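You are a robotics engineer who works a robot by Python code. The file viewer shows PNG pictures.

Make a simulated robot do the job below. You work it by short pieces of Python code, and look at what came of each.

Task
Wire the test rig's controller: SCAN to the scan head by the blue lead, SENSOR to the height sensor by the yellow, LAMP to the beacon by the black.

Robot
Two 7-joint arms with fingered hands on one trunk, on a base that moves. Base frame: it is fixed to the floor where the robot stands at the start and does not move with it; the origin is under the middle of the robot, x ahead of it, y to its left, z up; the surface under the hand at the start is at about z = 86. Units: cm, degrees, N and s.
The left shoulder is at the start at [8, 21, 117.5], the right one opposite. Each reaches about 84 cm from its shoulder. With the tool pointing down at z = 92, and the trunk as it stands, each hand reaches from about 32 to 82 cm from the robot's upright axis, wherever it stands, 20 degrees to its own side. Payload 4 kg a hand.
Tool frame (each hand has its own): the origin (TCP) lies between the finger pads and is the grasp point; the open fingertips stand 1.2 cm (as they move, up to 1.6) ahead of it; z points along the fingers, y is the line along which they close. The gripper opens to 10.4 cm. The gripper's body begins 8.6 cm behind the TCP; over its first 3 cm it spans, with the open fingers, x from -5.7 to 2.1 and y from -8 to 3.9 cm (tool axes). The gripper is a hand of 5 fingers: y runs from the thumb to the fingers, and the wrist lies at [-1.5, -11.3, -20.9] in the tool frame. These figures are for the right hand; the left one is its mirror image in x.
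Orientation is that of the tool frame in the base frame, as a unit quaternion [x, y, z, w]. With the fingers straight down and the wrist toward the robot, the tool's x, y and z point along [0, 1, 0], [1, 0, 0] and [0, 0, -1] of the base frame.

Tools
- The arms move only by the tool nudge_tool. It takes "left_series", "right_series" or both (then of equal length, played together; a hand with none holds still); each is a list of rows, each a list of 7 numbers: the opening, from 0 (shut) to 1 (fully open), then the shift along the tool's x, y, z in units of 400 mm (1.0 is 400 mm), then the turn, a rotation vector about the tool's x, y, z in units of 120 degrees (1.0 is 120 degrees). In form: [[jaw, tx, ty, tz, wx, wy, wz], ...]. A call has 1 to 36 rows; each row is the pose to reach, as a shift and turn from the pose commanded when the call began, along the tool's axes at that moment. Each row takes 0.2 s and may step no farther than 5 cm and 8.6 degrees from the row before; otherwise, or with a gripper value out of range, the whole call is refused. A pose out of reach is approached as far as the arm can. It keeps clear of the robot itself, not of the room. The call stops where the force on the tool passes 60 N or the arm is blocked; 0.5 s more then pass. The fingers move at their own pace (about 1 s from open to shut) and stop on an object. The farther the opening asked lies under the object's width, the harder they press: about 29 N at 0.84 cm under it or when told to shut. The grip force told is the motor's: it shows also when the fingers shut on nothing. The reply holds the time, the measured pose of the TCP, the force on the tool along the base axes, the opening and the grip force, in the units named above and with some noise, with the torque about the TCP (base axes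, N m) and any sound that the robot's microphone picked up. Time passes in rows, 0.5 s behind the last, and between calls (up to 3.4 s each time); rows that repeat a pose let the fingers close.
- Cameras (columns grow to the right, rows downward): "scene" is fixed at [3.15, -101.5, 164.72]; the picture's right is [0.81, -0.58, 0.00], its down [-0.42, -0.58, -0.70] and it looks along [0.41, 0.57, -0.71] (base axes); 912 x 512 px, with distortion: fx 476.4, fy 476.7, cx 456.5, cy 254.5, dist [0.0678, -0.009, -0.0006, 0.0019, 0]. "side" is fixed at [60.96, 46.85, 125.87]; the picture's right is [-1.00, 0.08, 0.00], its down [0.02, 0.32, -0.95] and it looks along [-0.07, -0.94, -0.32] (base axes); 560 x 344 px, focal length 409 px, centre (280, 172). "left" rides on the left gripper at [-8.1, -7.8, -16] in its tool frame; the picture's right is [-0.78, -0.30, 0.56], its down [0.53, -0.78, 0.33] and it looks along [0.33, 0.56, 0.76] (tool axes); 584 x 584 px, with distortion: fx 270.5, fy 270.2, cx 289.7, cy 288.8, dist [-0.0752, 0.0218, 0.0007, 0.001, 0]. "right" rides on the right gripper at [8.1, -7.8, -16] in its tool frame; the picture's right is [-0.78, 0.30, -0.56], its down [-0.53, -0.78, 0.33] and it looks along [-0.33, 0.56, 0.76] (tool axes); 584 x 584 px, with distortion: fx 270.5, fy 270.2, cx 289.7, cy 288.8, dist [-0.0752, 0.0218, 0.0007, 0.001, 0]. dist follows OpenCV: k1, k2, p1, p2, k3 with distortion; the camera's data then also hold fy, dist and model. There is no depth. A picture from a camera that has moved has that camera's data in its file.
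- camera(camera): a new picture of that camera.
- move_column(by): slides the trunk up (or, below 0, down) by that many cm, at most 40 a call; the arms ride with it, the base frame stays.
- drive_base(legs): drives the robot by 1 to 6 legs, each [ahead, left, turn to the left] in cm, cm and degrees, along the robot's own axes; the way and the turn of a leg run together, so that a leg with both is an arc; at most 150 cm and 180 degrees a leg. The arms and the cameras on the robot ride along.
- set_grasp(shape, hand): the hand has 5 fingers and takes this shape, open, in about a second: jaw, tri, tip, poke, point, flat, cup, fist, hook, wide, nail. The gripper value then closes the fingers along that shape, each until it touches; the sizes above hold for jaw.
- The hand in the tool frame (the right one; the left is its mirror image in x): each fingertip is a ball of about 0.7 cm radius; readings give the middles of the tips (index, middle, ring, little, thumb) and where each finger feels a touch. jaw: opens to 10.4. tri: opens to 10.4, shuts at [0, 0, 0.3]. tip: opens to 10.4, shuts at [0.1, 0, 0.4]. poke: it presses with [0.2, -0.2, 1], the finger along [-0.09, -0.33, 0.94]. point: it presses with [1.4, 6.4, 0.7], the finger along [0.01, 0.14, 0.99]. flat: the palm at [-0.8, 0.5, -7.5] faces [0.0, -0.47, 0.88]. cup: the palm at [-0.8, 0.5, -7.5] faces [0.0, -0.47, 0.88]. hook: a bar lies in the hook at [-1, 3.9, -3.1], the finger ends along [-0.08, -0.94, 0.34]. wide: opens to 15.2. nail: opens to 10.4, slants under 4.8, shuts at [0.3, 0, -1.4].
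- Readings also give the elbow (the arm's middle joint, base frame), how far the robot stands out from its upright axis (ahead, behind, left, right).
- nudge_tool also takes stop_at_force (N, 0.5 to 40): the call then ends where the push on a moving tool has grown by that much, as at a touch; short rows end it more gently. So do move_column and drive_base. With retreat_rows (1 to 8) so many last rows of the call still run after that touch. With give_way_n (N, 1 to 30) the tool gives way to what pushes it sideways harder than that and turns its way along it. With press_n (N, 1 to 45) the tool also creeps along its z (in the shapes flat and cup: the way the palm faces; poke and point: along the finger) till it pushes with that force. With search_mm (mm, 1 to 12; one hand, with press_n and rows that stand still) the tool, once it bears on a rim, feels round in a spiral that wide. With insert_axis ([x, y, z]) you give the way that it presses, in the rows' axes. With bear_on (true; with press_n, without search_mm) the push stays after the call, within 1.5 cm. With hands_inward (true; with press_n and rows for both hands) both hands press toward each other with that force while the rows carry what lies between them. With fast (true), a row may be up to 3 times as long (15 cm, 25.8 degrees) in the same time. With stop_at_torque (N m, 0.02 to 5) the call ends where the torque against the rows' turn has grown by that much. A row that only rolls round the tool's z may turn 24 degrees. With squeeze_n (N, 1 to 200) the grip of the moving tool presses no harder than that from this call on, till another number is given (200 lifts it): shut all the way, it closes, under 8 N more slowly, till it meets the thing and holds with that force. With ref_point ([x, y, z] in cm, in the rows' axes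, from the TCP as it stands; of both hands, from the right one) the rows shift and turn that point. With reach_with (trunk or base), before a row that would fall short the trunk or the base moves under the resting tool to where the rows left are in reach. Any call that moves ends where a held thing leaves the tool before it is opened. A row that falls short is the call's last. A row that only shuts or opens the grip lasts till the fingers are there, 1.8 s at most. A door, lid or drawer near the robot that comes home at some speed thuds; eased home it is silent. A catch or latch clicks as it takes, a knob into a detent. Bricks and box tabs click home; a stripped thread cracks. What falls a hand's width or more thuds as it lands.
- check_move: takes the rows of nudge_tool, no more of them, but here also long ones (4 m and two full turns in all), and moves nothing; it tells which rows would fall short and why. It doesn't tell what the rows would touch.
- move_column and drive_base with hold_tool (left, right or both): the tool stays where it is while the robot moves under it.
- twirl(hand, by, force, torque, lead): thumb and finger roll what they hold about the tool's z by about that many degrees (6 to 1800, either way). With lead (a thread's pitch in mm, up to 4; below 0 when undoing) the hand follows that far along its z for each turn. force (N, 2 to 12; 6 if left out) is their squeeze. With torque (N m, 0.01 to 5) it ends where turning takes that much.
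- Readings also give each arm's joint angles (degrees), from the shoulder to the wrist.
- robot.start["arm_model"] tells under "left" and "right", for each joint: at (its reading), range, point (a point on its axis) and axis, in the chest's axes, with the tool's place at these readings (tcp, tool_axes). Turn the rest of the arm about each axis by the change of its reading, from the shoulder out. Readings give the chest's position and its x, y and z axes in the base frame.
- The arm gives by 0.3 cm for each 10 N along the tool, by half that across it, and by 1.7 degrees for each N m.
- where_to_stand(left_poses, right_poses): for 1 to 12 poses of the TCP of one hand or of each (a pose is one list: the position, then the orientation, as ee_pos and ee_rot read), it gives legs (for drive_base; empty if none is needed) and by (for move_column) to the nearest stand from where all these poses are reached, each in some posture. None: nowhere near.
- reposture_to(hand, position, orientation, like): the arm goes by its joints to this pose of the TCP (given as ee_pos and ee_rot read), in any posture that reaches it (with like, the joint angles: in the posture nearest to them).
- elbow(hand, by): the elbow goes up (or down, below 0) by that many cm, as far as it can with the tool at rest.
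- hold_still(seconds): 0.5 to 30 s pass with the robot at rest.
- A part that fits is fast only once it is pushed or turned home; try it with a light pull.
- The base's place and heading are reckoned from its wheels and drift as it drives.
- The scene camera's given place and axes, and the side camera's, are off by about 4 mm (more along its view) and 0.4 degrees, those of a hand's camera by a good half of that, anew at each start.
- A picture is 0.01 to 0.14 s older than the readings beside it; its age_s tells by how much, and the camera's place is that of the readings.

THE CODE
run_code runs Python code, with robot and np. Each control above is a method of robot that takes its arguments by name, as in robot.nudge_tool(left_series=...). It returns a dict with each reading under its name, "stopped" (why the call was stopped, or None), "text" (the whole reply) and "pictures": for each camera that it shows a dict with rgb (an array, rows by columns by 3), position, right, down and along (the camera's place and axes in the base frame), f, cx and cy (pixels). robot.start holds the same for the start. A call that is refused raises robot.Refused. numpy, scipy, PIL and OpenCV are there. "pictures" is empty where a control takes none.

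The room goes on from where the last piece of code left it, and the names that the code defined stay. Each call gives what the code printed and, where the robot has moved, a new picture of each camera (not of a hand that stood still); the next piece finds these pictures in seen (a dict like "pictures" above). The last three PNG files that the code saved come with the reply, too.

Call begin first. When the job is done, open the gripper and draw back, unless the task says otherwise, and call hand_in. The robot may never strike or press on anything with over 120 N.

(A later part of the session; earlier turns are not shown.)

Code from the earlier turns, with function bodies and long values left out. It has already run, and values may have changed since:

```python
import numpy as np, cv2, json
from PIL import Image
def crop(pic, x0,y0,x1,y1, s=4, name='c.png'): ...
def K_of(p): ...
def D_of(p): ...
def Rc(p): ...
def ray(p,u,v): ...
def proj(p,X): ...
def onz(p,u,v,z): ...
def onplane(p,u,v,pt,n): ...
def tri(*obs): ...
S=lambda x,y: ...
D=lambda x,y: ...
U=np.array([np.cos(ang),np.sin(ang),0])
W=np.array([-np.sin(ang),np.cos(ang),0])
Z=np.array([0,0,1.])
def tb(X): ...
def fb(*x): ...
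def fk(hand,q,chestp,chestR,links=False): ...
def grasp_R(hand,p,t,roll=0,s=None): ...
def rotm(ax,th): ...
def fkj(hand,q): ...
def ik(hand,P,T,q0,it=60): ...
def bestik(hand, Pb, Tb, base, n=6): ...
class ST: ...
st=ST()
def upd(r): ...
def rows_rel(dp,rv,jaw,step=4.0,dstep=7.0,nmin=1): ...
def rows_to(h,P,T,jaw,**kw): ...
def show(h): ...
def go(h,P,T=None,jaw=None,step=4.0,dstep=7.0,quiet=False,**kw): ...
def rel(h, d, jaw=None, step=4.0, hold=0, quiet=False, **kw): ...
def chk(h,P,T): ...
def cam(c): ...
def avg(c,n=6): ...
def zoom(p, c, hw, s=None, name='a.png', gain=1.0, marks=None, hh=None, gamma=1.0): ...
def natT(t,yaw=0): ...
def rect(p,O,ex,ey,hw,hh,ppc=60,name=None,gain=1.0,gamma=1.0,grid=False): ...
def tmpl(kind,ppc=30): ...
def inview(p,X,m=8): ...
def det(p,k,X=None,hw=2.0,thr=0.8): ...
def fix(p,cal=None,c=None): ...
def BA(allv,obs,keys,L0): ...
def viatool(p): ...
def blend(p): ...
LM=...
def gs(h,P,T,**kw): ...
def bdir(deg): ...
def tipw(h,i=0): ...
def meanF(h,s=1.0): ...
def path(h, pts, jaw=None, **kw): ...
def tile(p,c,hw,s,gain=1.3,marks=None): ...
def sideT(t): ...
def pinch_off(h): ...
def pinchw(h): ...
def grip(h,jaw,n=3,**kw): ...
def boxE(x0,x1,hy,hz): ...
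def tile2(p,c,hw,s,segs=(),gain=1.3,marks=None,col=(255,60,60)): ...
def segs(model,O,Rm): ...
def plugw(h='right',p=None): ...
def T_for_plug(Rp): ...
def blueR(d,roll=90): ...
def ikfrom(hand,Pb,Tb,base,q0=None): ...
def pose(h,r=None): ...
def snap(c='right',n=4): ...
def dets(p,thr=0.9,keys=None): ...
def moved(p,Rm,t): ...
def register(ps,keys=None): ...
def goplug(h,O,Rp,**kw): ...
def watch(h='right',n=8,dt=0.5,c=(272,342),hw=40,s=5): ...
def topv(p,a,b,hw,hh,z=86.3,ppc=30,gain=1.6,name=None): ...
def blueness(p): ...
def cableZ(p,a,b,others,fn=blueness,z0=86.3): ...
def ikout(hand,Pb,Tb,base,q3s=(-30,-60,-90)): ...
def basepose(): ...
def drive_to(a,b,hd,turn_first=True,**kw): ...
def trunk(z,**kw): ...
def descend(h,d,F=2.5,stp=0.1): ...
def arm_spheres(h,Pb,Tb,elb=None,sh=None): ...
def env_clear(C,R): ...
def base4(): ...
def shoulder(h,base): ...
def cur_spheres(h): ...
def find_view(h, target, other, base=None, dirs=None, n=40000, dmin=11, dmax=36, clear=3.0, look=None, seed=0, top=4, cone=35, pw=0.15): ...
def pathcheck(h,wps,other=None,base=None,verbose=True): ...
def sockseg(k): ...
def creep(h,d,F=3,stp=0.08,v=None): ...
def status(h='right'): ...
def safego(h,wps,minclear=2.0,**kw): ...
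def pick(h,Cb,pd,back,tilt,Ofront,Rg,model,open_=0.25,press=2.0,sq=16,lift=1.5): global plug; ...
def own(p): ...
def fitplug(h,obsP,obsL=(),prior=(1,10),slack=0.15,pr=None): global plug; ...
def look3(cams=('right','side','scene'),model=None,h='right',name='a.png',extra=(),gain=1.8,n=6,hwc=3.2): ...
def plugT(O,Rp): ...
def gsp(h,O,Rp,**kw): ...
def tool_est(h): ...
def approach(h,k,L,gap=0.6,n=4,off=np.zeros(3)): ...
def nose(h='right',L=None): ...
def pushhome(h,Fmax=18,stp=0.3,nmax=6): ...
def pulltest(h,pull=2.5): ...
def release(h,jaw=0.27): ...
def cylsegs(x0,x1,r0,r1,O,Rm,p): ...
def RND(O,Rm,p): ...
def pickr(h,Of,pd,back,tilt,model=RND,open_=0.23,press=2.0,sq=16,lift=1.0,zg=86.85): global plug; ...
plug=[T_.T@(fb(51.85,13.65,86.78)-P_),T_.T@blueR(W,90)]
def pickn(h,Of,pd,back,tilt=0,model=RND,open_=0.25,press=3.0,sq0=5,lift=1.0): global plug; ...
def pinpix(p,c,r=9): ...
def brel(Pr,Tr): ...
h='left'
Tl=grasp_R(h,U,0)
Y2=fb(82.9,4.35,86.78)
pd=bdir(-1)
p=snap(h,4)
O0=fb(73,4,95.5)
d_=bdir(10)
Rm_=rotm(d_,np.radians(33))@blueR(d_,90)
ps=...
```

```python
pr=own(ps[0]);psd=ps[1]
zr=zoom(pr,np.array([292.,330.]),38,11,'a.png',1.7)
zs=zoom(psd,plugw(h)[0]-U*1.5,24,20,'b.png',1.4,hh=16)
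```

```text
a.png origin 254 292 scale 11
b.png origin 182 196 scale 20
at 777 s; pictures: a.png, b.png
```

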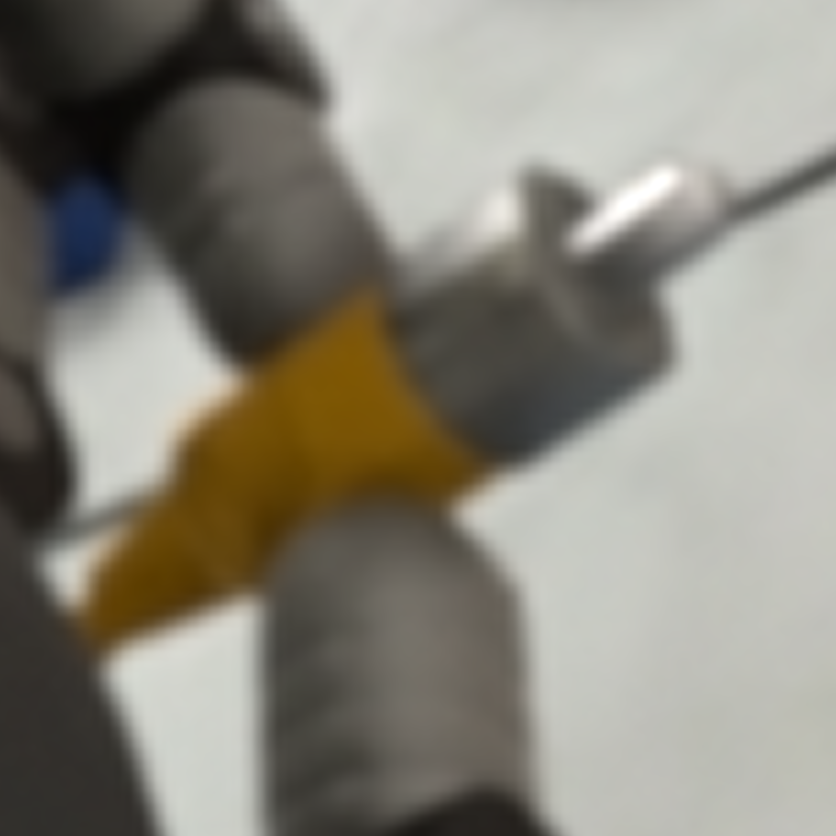

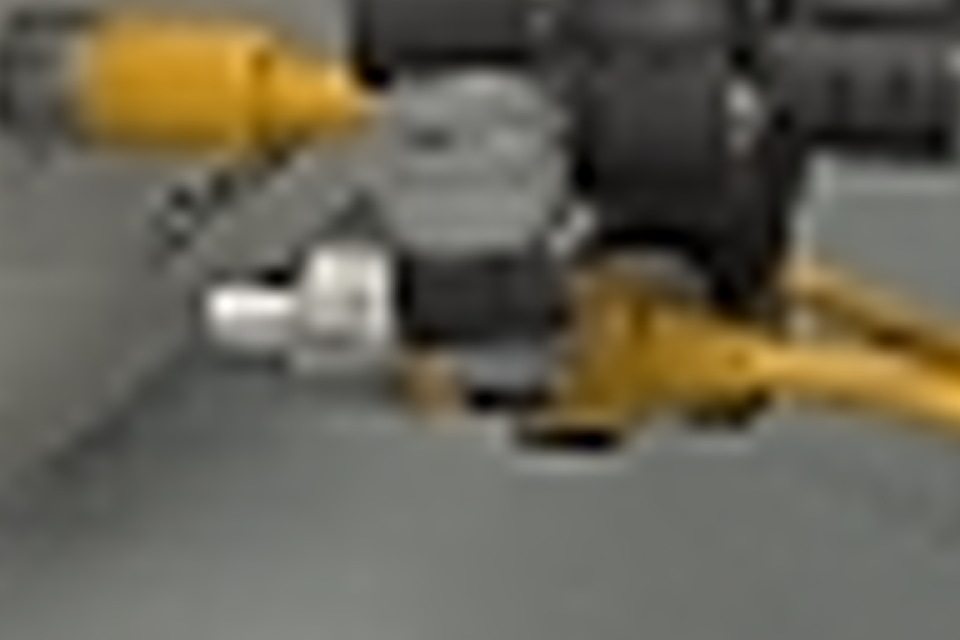

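```python
fitplug(h,[((0.95,0,0),zr(703,195)),((0,0,0),zr(601,262)),((0.95,0,0),zs(208,314))],[((0,0,0),(-4,0,0),zr(95,620)),((0,0,0),(-4,0,0),zr(225,512)),((0,0,0),(-4,0,0),zs(340,318)),((0,0,0),(-4,0,0),zs(630,350)),((0,0,0),(-4,0,0),zs(735,360))],prior=(0.5,6),slack=0.12)
# upright tool, plug along U
def upR(h,d=U):
    ax=plug[1][:,0];T0=grasp_R(h,d,0);v=T0@ax;k=np.cross(v,d);s=np.linalg.norm(k)
    T=(rotm(k/s,np.arcsin(s)) if s>1e-6 else np.eye(3))@T0;return T@plug[1]
Rl=upR(h);print(tb(plugT(LM['HEIGHT'],Rl)[1][:,2]))
pa=gsp(h,fb(72,1,94),upR(h,bdir(-6)));pb=gsp(h,LM['HEIGHT']-U*10+Z*1.5,Rl);pc=gsp(h,LM['HEIGHT']-U*8.5+Z*0.5,Rl)
register([pa,pb,pc],keys=['HEIGHT','BEACON'])
pd_=gsp(h,LM['HEIGHT']-U*7.5,Rl)
ps=look3(('left','side','scene'),RND,h='left',gain=1.6,n=8)
Image.fromarray(np.hstack([tile2(p_,LM['HEIGHT'],25,10,sockseg('HEIGHT'),gain=1.6) for p_ in(pd_,ps[1])])).save('c.png')
```

```text
delta [-0.06 -0.3   0.07 -0.    1.95  3.16 -0.05  0.01 -0.03] rms 0.708359850032771 
 [-2.25 -0.08 -1.65] [-1.    0.03 -0.05] [ 0.05  0.   -1.  ]
[-0.05  0.   -1.  ]
reg [-0.04  0.05  0.13  0.  ] rms 0.02639744316933291 [['HEIGHT', 'BEACON'], [], []]
at 784 s; pictures: scene, left, side, a.png, c.png
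```

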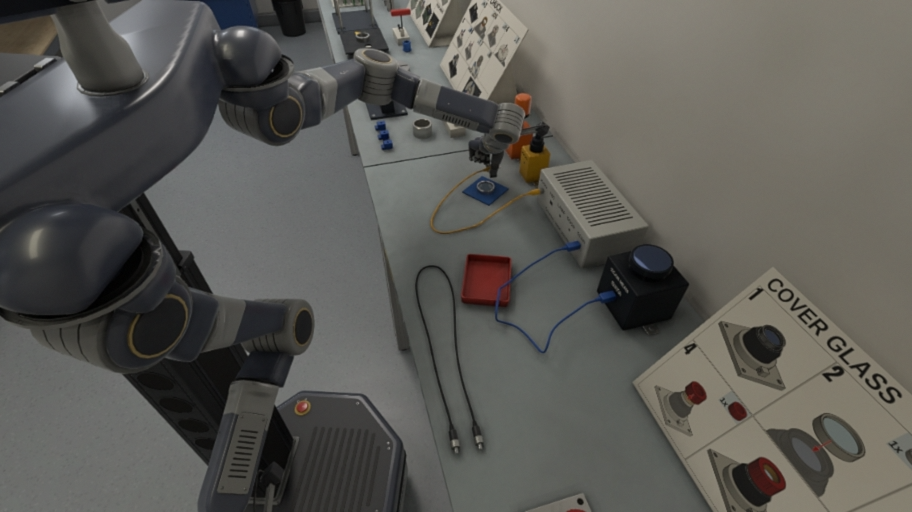

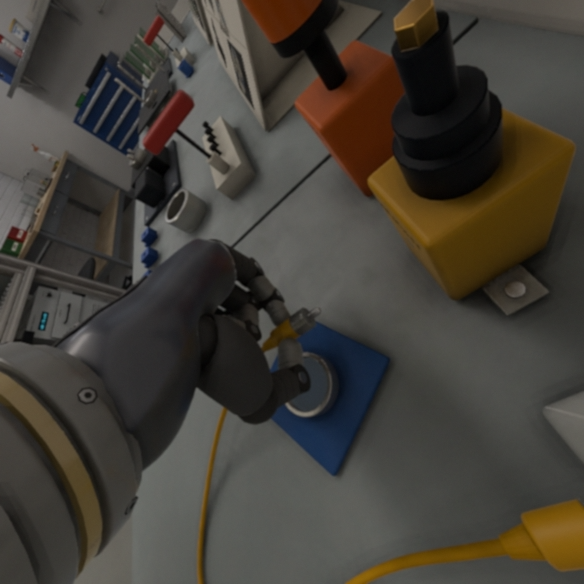

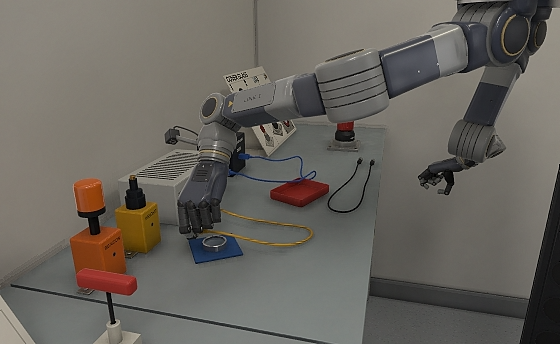

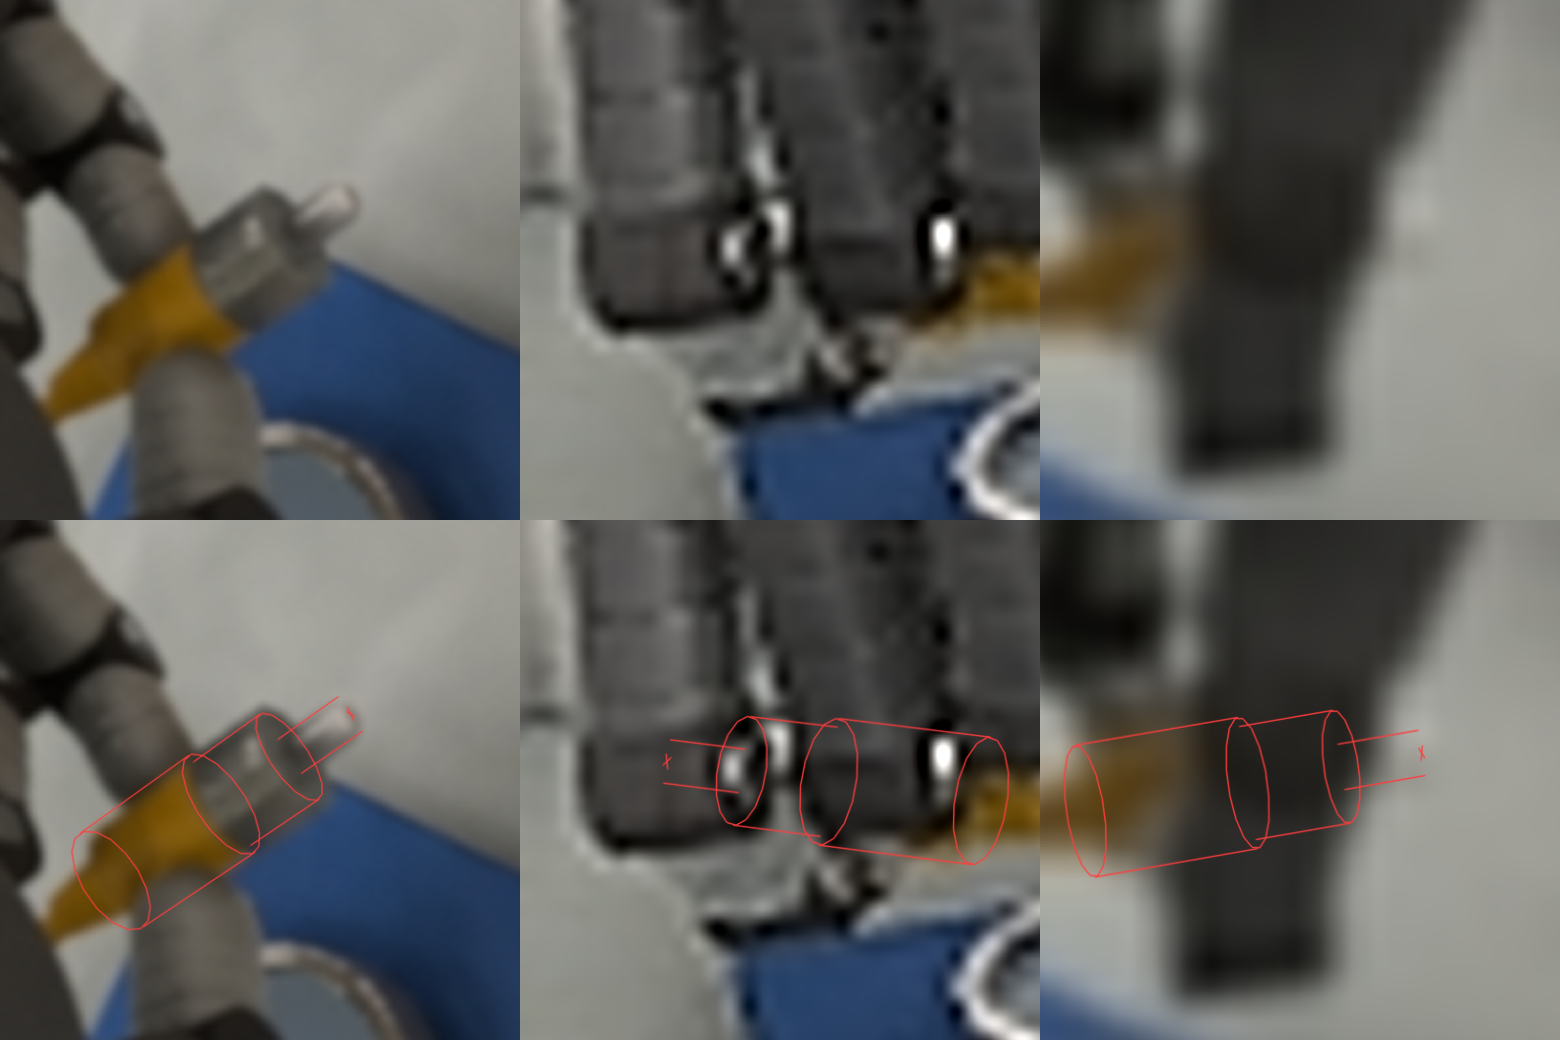

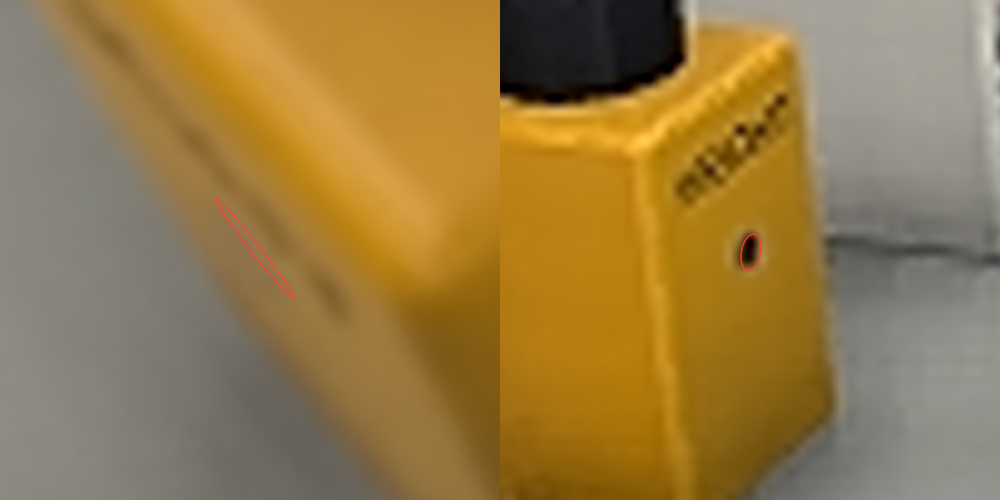

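```python
E=approach(h,'HEIGHT',0.95,gap=0.6,n=6);e=E[1:].mean(0);print(e)
rel(h,[0,-e[1],-e[2]],step=0.05,quiet=True);status(h)
def tailview(h,key):
    p=own(snap(h,3));c=np.array([298.,342.]) if h=='right' else np.array([280.,340.])
    return np.vstack([tile2(p,c,30,8,PM(*plugw(h),p),gain=2.0),tile2(snap('side',6),LM[key]-U*2.5,16,15,gain=1.6)])
PM=RND
ims=[tailview(h,'HEIGHT')]
r=creep(h,-e[0]+0.45,F=2,stp=0.05);print(r['text'][-300:] if 'heard' in r['text'] else '');status(h);print(st.r[h+'_touch'])
ims.append(tailview(h,'HEIGHT'));Image.fromarray(np.hstack(ims)).save('b.png')
```

```text
[[-0.55 -0.02 -0.1 ]
 [-0.48  0.05 -0.09]
 [-0.47  0.05 -0.07]
 [-0.55  0.11 -0.15]
 [-0.62  0.06 -0.09]
 [-0.56  0.08 -0.18]
 [-0.67  0.   -0.15]]
[-0.56  0.06 -0.12]
F [-0.07  0.08 -0.09] M [-0.05 -0.02  0.03] nose [83.2   2.52 91.23] tips [-0.37  1.   -1.42] [ 0.95 -0.2  -5.87] [-0.32 -1.35 -1.54] w 0.87
STOPPED: stopped in row 18 (left hand): the force on the tool changed by as much as was asked; the commanded pose now lies on the row's line, as far along as the tool got

F [-2.25  0.05  0.05] M [-0.05 -0.04  0.  ] nose [83.9  2.4 91.2] tips [-0.37  1.   -1.42] [ 0.95 -0.2  -5.87] [-0.18 -1.39 -1.49] w 0.86
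[[-0.41, 0.62, -1.45], None, None, None, [-0.2, -0.82, -1.44]]
at 801 s; pictures: scene, left, side, b.png
```

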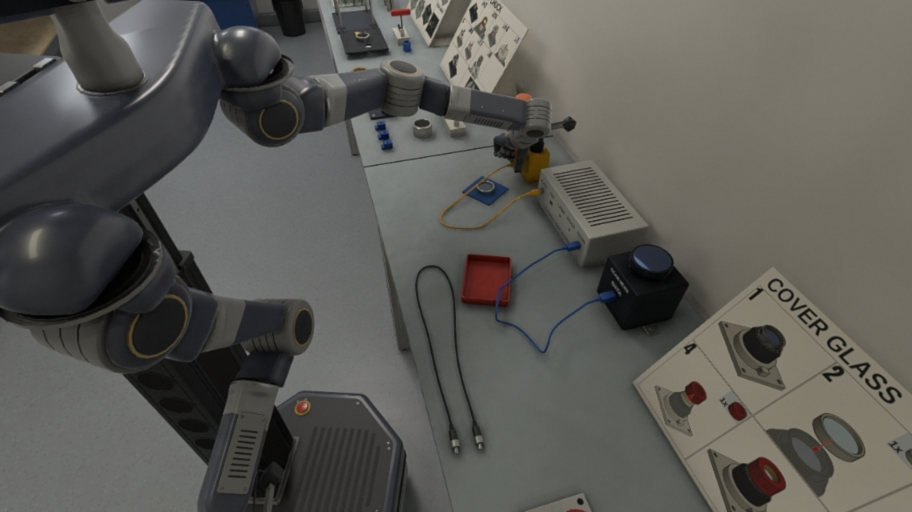

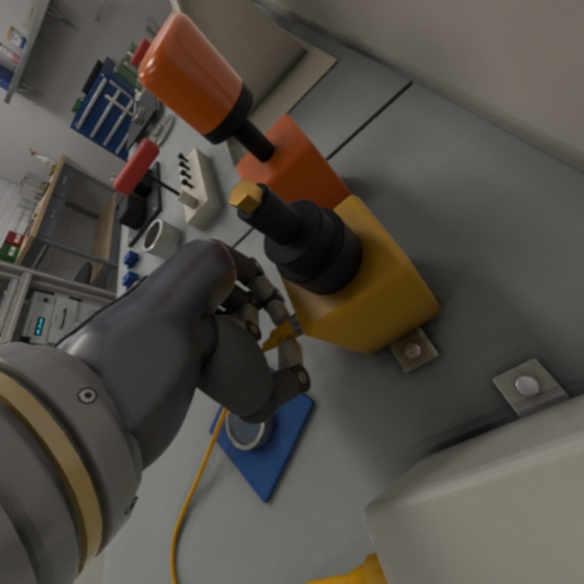

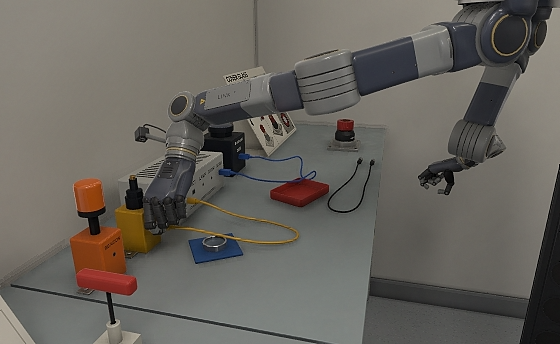

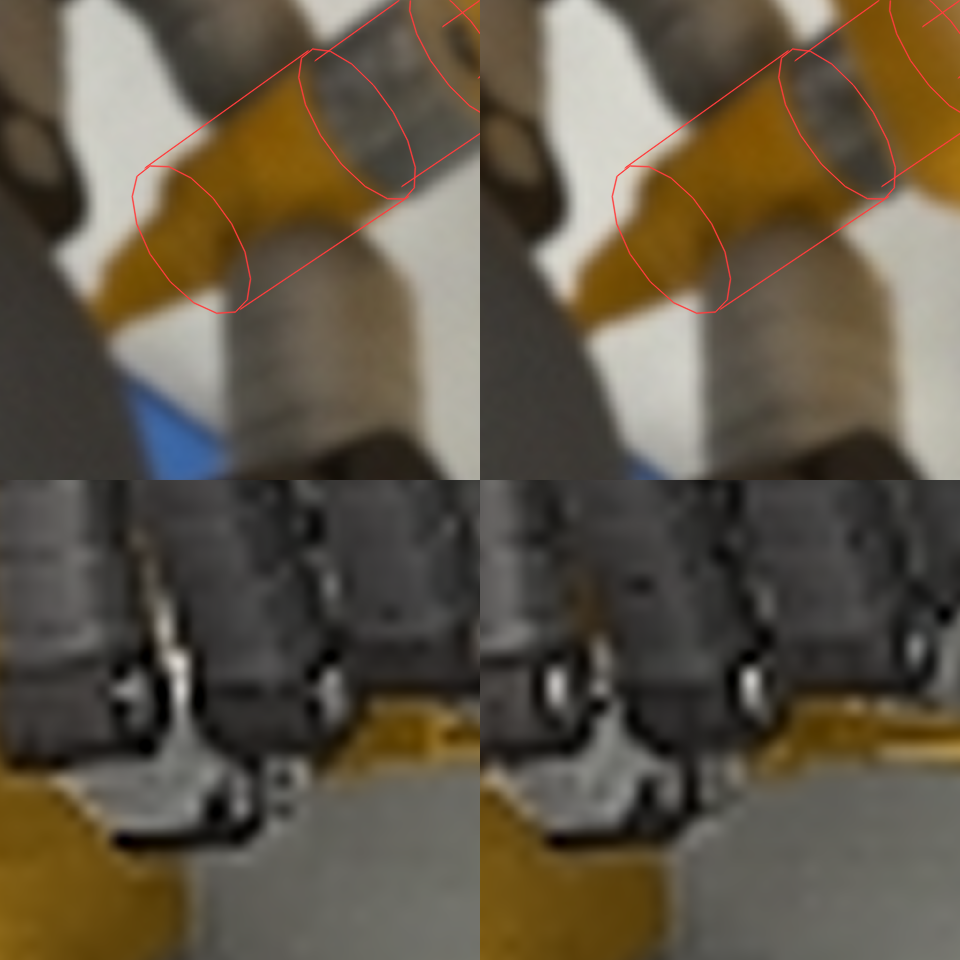

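```python
ims=[]
for k in range(2):
    r=creep(h,0.13,F=3.5,stp=0.03);print(r['text'][-200:] if 'heard' in r['text'] else '');status(h);ims.append(tailview(h,'HEIGHT'))
    if tb(st.r[h+'_mean force'])[0]<-4.8: break
Image.fromarray(np.hstack(ims)).save('b.png')
```

```text
F [-3.06  0.71 -0.28] M [ 0.01 -0.05  0.  ] nose [84.    2.52 91.2 ] tips [-0.37  1.   -1.42] [ 0.95 -0.2  -5.87] [-0.18 -1.39 -1.49] w 0.9

F [-4.28 -0.05  0.11] M [ 0.01 -0.05  0.01] nose [84.14  2.49 91.1 ] tips [-0.36  1.11 -1.42] [ 0.95 -0.2  -5.87] [-0.31 -1.37 -1.45] w 0.88
at 805 s; pictures: scene, side, b.png
```

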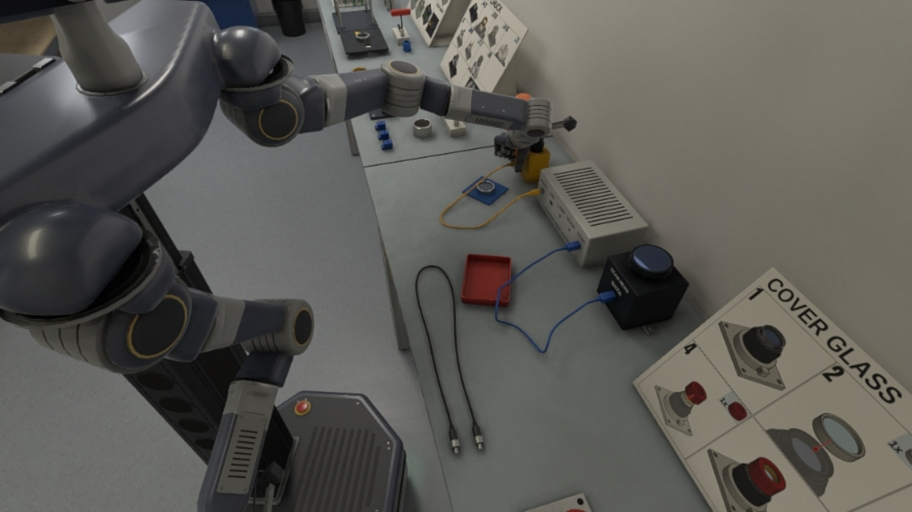

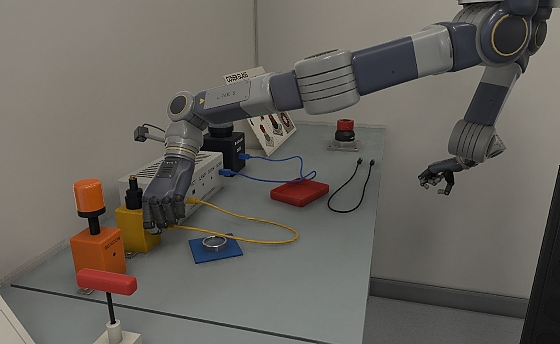

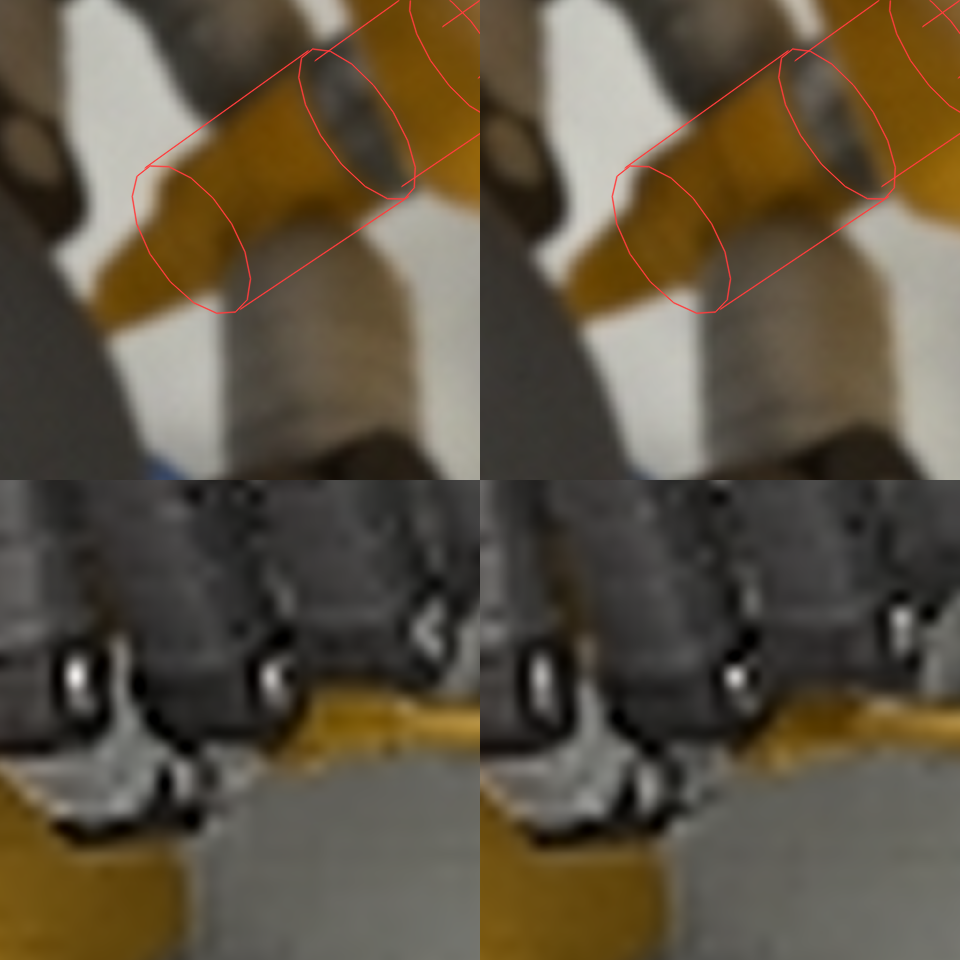

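```python
def drive_home(h,key,n=7,stp=0.18,Fmax=17):
    ims=[];hd=False
    for k in range(n):
        r=creep(h,stp,F=5.5,stp=0.04);hd='heard' in r['text'];status(h);hd|='heard' in st.r['text']
        ims.append(tailview(h,key))
        if hd or r.get('stopped') or st.r[h+'_width']<0.35 or tb(st.r[h+'_mean force'])[0]<-Fmax: break
    Image.fromarray(np.hstack(ims[-3:])).save('b.png');return hd
grip(h,0,n=3,squeeze_n=12)
print(drive_home(h,'HEIGHT'))
```

```text
w 0.79 g 12.3 tips [-0.31, 0.98, -1.32] [0.95, -0.2, -5.87] [-0.31, -1.37, -1.45] touch [[-0.29, 0.62, -1.35], None, None, None, [-0.33, -0.81, -1.5]] F [-4.29  0.03  0.09]
F [-5.94  0.36 -0.13] M [-0.01 -0.11  0.  ] nose [84.27  2.51 91.15] tips [-0.27  1.05 -1.32] [ 0.95 -0.2  -5.87] [-0.19 -1.34 -1.52] w 0.75
F [-8.61  0.57 -0.02] M [-0.03 -0.1   0.02] nose [84.37  2.46 91.04] tips [-0.27  0.99 -1.41] [ 0.95 -0.2  -5.87] [-0.19 -1.34 -1.52] w 0.85
F [-10.46   0.55  -0.09] M [-0.02 -0.16  0.02] nose [84.51  2.57 91.05] tips [-0.27  0.99 -1.41] [ 0.95 -0.2  -5.87] [-0.19 -1.34 -1.52] w 0.85
>> heard: snap
F [-8.47  0.25 -0.09] M [ 0.01 -0.15 -0.02] nose [84.82  2.64 91.06] tips [-0.27  0.99 -1.41] [ 0.95 -0.2  -5.87] [-0.19 -1.34 -1.52] w 0.85
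True
at 814 s; pictures: scene, left, side, b.png
```

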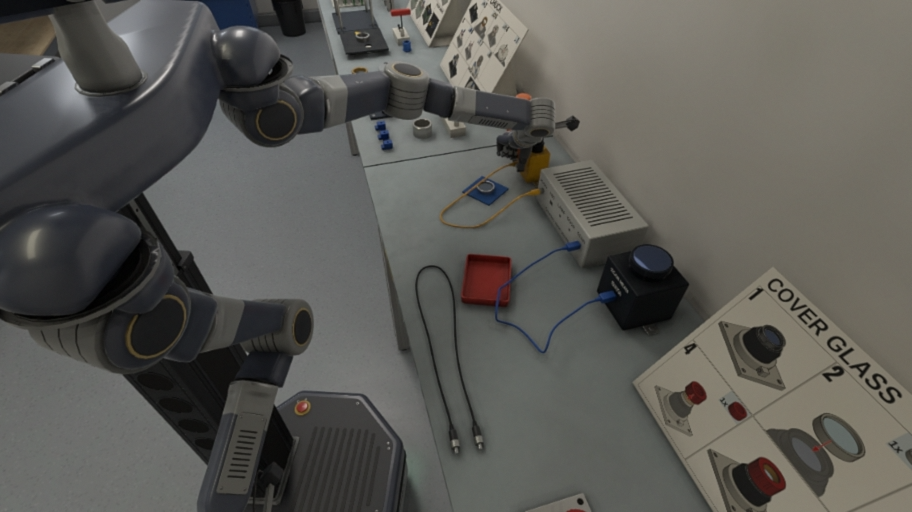

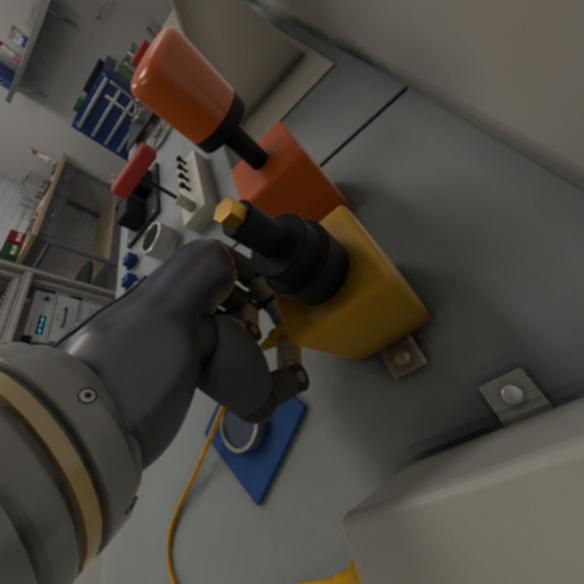

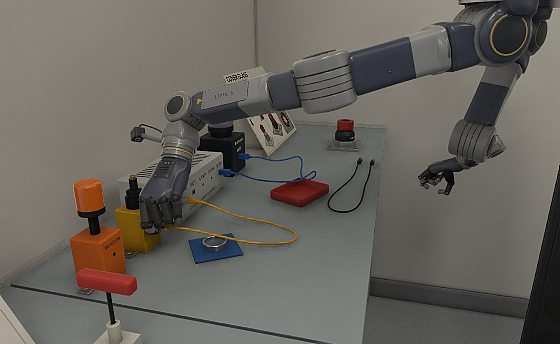

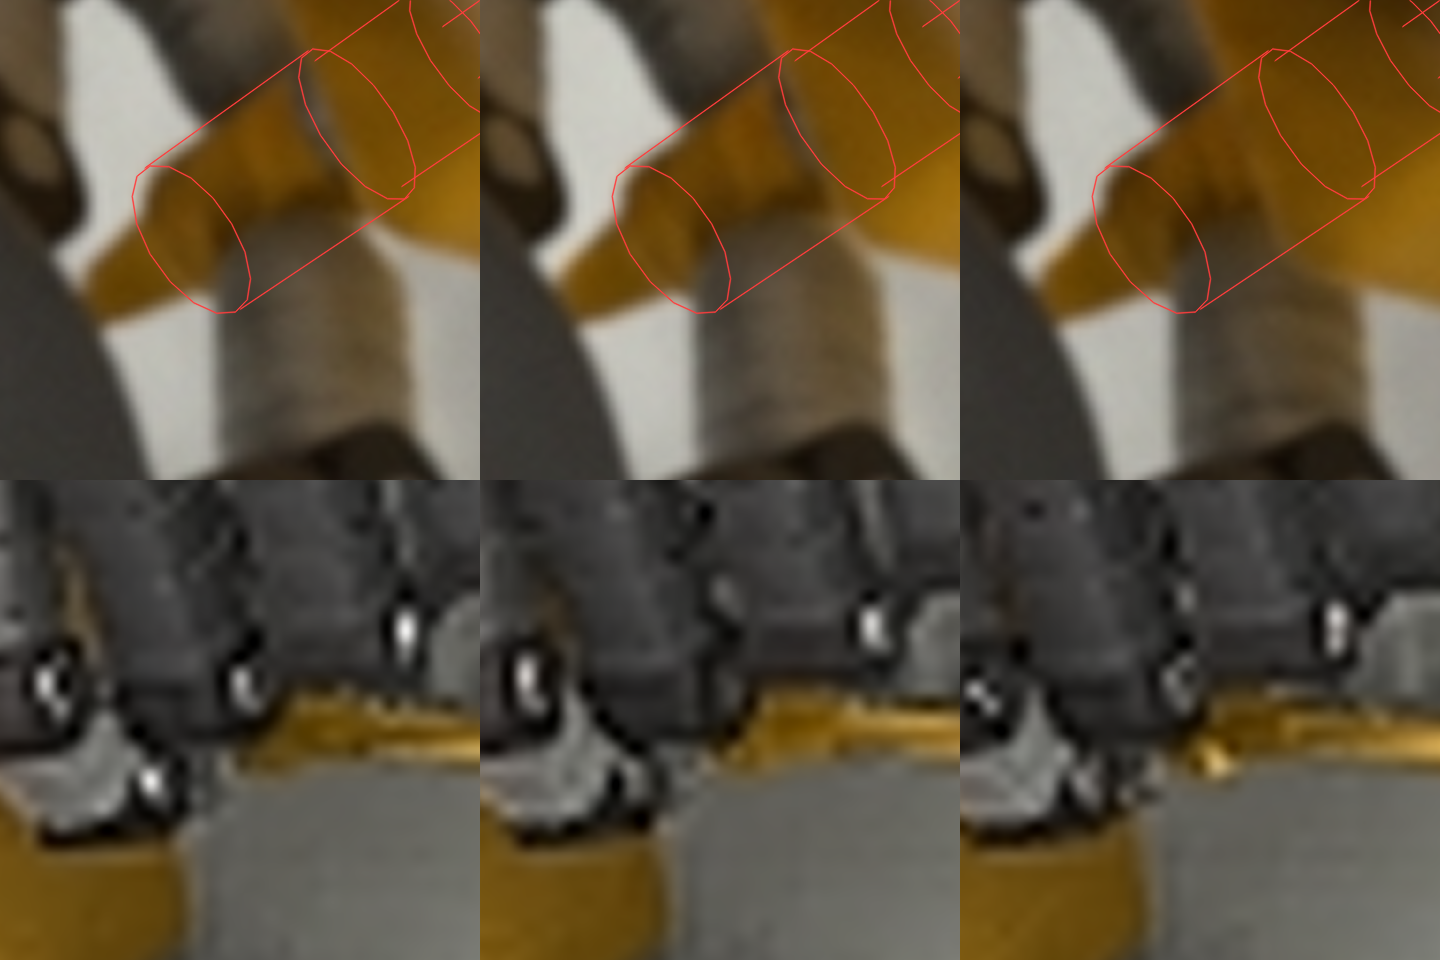

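```python
pulltest(h)
release(h)
p=gs(h,fb(74.3,4,97),grasp_R(h,U,0))
topv(p,80,-3,12,7,z=91.06,ppc=45,name='b.png')
q=snap('scene',4);topv(q,66,-25,48,26,z=86.3,ppc=13,name='c.png')
```

```text
F [-1.33  0.61 -1.06] M [-0.02 -0.05 -0.03] nose [84.59  2.36 91.26] tips [-0.27  0.99 -1.41] [ 0.95 -0.2  -5.87] [-0.37 -1.27 -1.49] w 0.85
F [ 1.99 -0.11 -0.05] M [ 0.    0.   -0.01] nose [84.56  2.55 91.12] tips [-0.27  1.06 -1.43] [ 0.95 -0.2  -5.87] [-0.37 -1.27 -1.49] w 0.86
F [ 0.5   1.6  -1.47] M [-0.02  0.02  0.04] nose [84.57  2.56 91.18] tips [-0.27  1.06 -1.43] [ 0.95 -0.2  -5.87] [-0.37 -1.27 -1.49] w 0.85
w 2.83 g 0.1 tips [-0.25, 2.1, -1.34] [0.87, -0.38, -4.71] [-0.18, -2.22, -1.5] touch None F [ 0.19  0.39 -0.36]
left bench [76.8   2.56 98.17] F [ 0.77 -0.68 -0.7 ] w 2.83 g 0.0 q [58.4, 84.5, -93.1, 59.0, 52.6, -99.3, 107.2] elb [ 48.64   3.01 122.03]
left bench [74.15  3.92 97.02] F [-0.21 -0.6   0.4 ] w 2.83 g 0.2 q [65.6, 82.1, -93.9, 68.1, 50.3, -98.0, 112.6] elb [ 45.6    5.77 121.42]
at 828 s; pictures: scene, left, side, b.png, c.png
```

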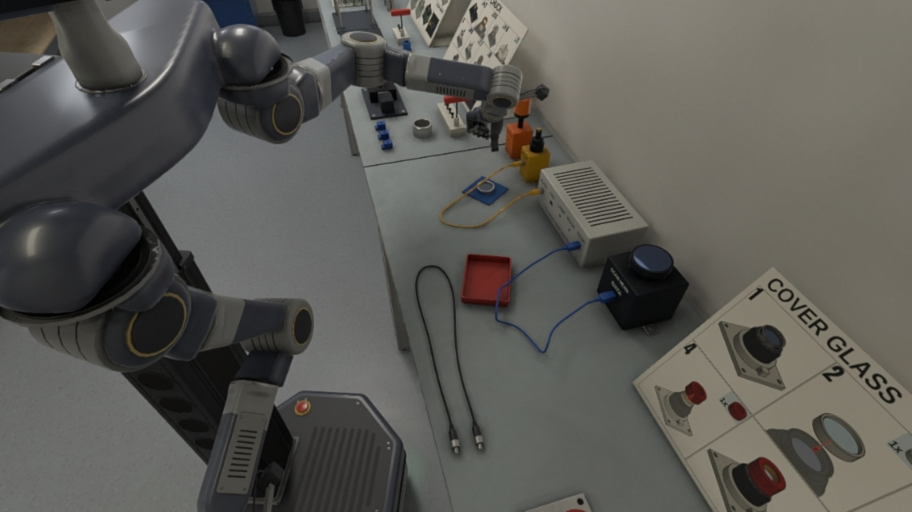

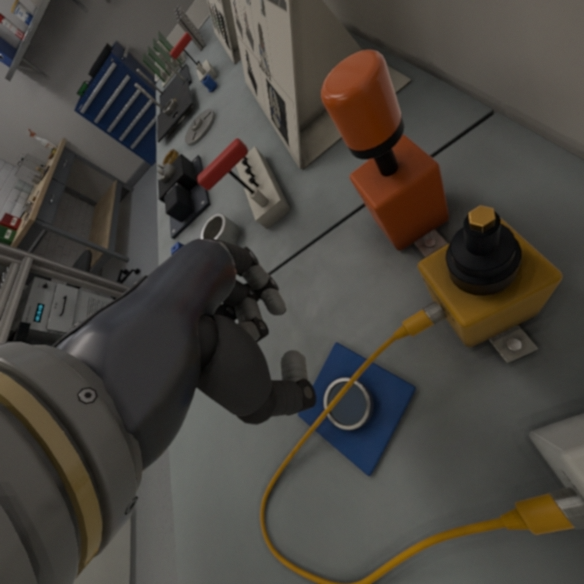

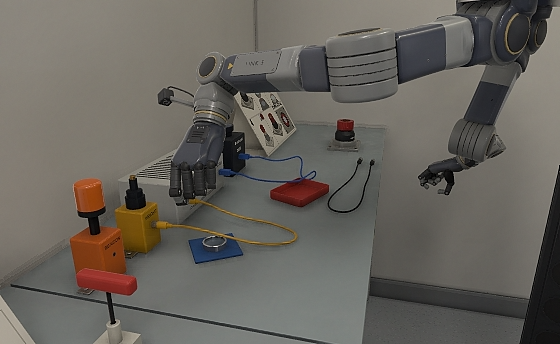

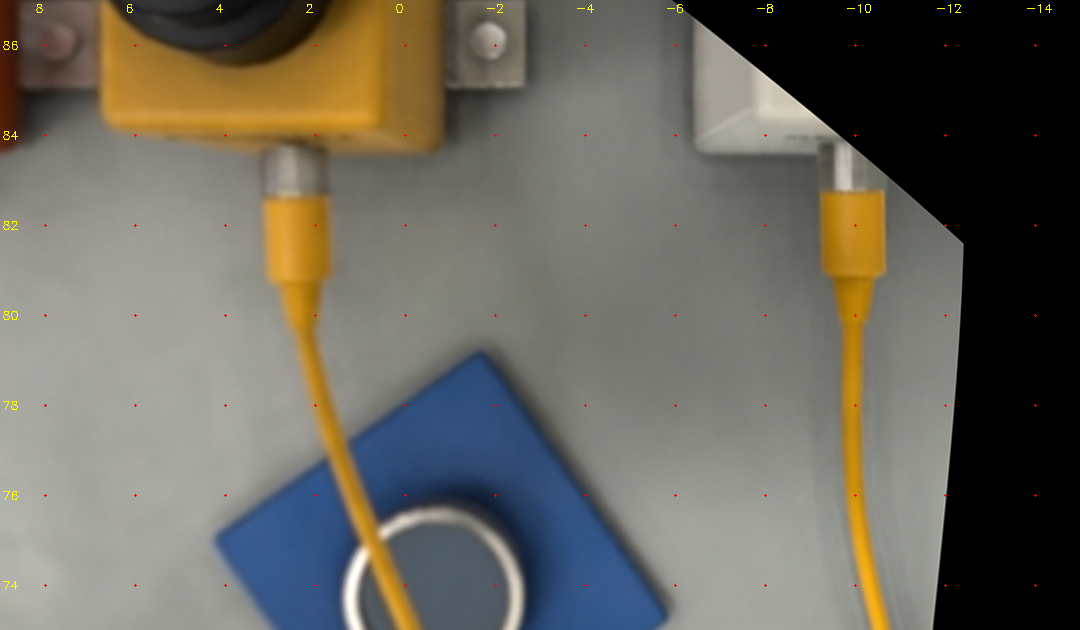

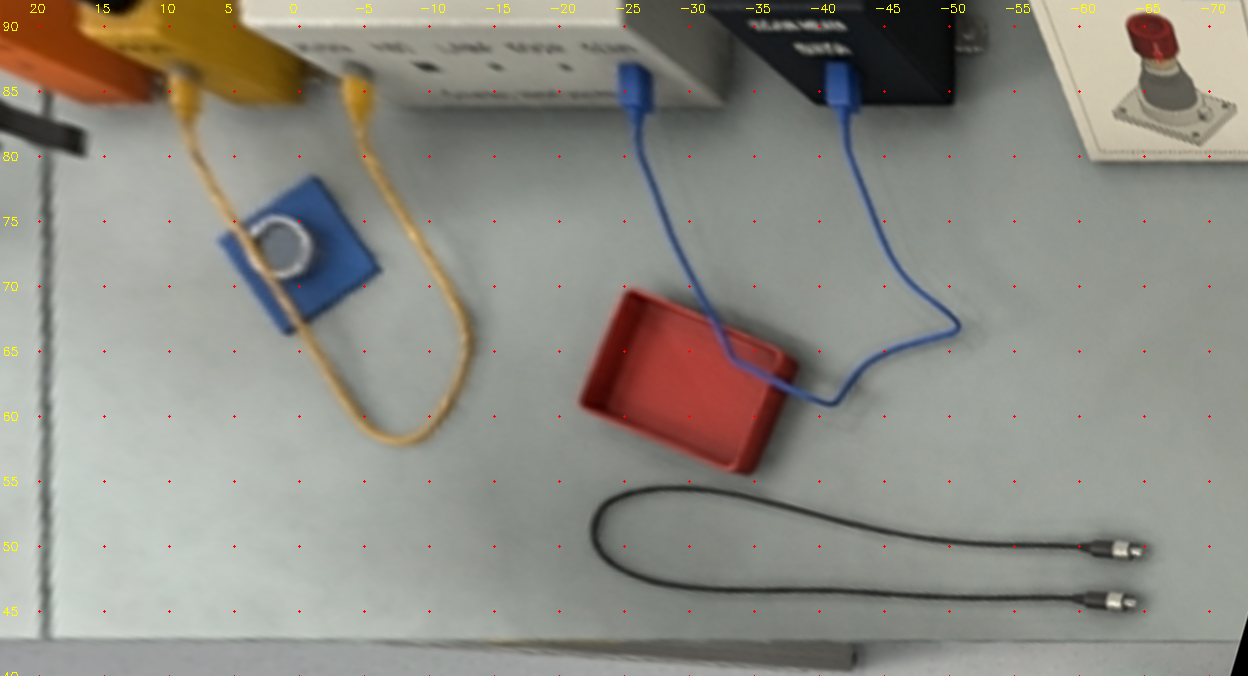

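```python
go(h,fb(68,-6,102),grasp_R(h,bdir(-35),0),quiet=True)
go(h,fb(62,-24,102),grasp_R(h,bdir(-85),0))
drive_to(-3,-58,-10,turn_first=False);show(h);show('right');print(st.r['stands out'])
Tk=grasp_R(h,-W,0)
pathcheck(h,[(fb(51,-45,99),grasp_R(h,bdir(-70),0)),(fb(51,-56,93),Tk),(fb(49.8,-63,87),Tk)])
```

```text
left bench [ 62.13 -24.09 102.16] F [-0.38 -0.13 -0.7 ] w 2.83 g 0.0 q [65.3, 88.2, -94.8, 123.3, 48.6, -83.4, 86.4] elb [ 45.76   5.85 124.89]
   err 0.23 cm 0.3 deg
base [ -2.54 -57.42  -9.73] chest z 125.35
left bench [ 45.26 -39.4  102.16] F [ 0.31  0.32 -0.8 ] w 2.83 g 0.1 q [65.2, 88.2, -94.7, 123.2, 48.7, -83.4, 86.5] elb [ 23.32 -12.03 124.54]
right bench [ 18.18 -93.81  74.34] F [-0.6  -0.11 -0.4 ] w 2.8 g 0.1 q [106.4, -30.6, -15.1, 101.2, 40.9, -78.1, -104.1] elb [  6.81 -63.84 100.8 ]
[50.2, 27.0, 55.5, 38.4]
to [ 51. -45.  99.] env 11.3 (0, 'table') arm 27.4 margin 30 err 0.00 q [ 46.  85. -98. 106.  46. -85.  94.]
to [ 51. -56.  93.] env 5.3 (0, 'table') arm 22.3 margin 32 err 0.00 q [  32.   76. -102.   96.   37.  -75.   86.]
to [ 50. -63.  87.] env -0.7 (0, 'table') arm 18.0 margin 40 err 0.00 q [  18.   66. -101.   84.   29.  -75.   90.]
at 835 s; pictures: scene, right, left, side
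```

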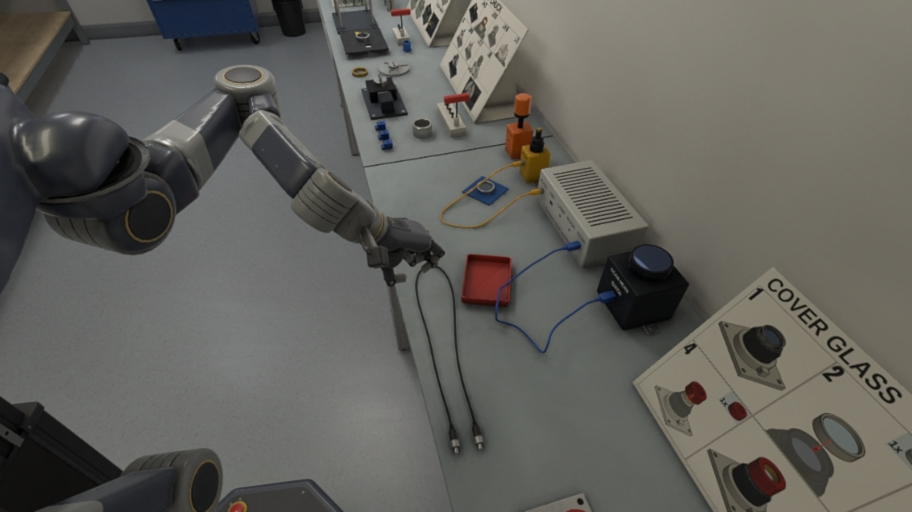

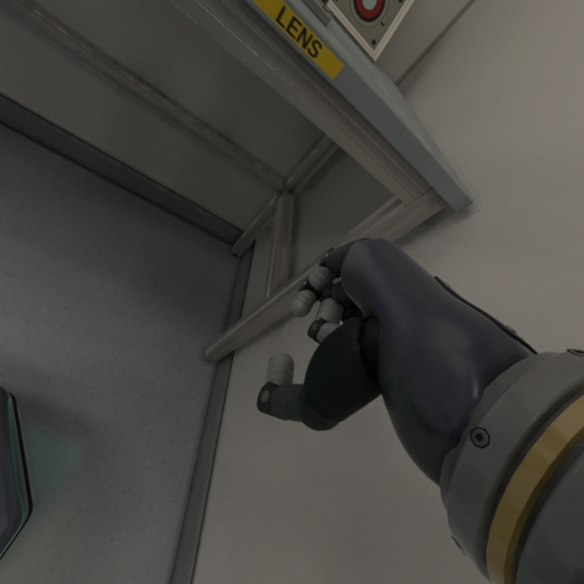

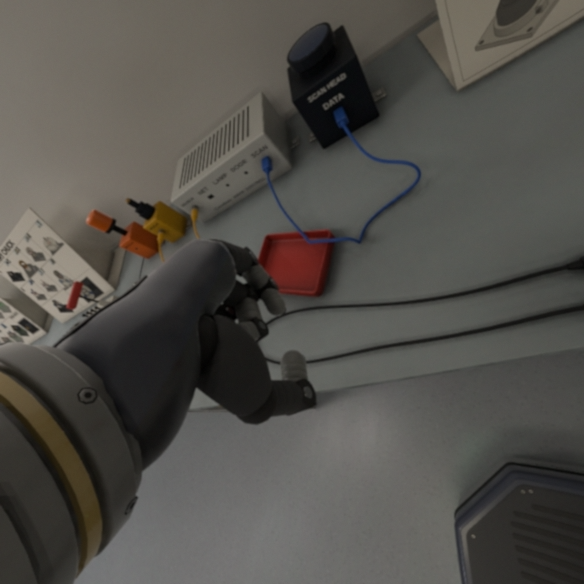

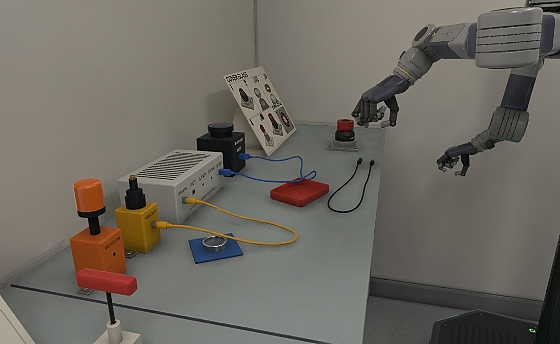

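```python
pa=gs(h,fb(55,-36,98),grasp_R(h,bdir(-55),0))
register([pa],keys=['NET','LAMP','DOOR','BEACON'])
go(h,fb(52,-50,97),Tk,quiet=True)
upd(robot.set_grasp(shape='tri',hand='left'));grip(h,0.2,n=5,squeeze_n=5)
p=gs(h,fb(52,-56,89.5),Tk)
topv(p,47.5,-62,6,5,z=86.7,ppc=80,name='b.png',gain=2.2)
zoom(p,fb(48,-62.5,86.7),70,7,'c.png',2.2);
```

```text
left bench [ 55.11 -35.98  98.06] F [ 0.83 -0.55  0.1 ] w 2.83 g 0.0 q [54.2, 83.4, -97.4, 97.6, 45.3, -84.3, 93.3] elb [ 27.96 -15.94 121.95]
reg [-0.24 -0.24 -0.07 -0.  ] rms 0.04659252466045321 [['NET', 'LAMP', 'DOOR']]
left bench [ 51.61 -49.84  96.83] F [-0.14  0.69 -0.4 ] w 2.83 g 0.0 q [45.1, 82.0, -99.8, 103.8, 43.2, -71.9, 78.1] elb [ 31.17 -19.61 121.41]
   err 0.46 cm 0.3 deg
w 1.98 g 0.0 tips [-0.92, 1.79, 0.37] [0.89, 1.69, 0.48] [-0.02, -1.83, 0.3] touch None F [-0.01  0.02 -0.03]
left bench [ 52.29 -56.29  89.59] F [-1.11  0.14  0.4 ] w 1.98 g 0.1 q [31.7, 73.0, -104.5, 92.1, 33.8, -70.1, 86.2] elb [ 34.34 -25.82 117.14]
   err 0.43 cm 0.3 deg
left bench [ 52.31 -56.29  89.6 ] F [-0.22  0.03 -0.3 ] w 1.98 g 0.1 q [31.7, 73.1, -104.5, 92.1, 33.8, -70.1, 86.2] elb [ 34.34 -25.82 117.14]
c.png origin 345 288 scale 7
at 844 s; pictures: scene, left, side, b.png, c.png
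```

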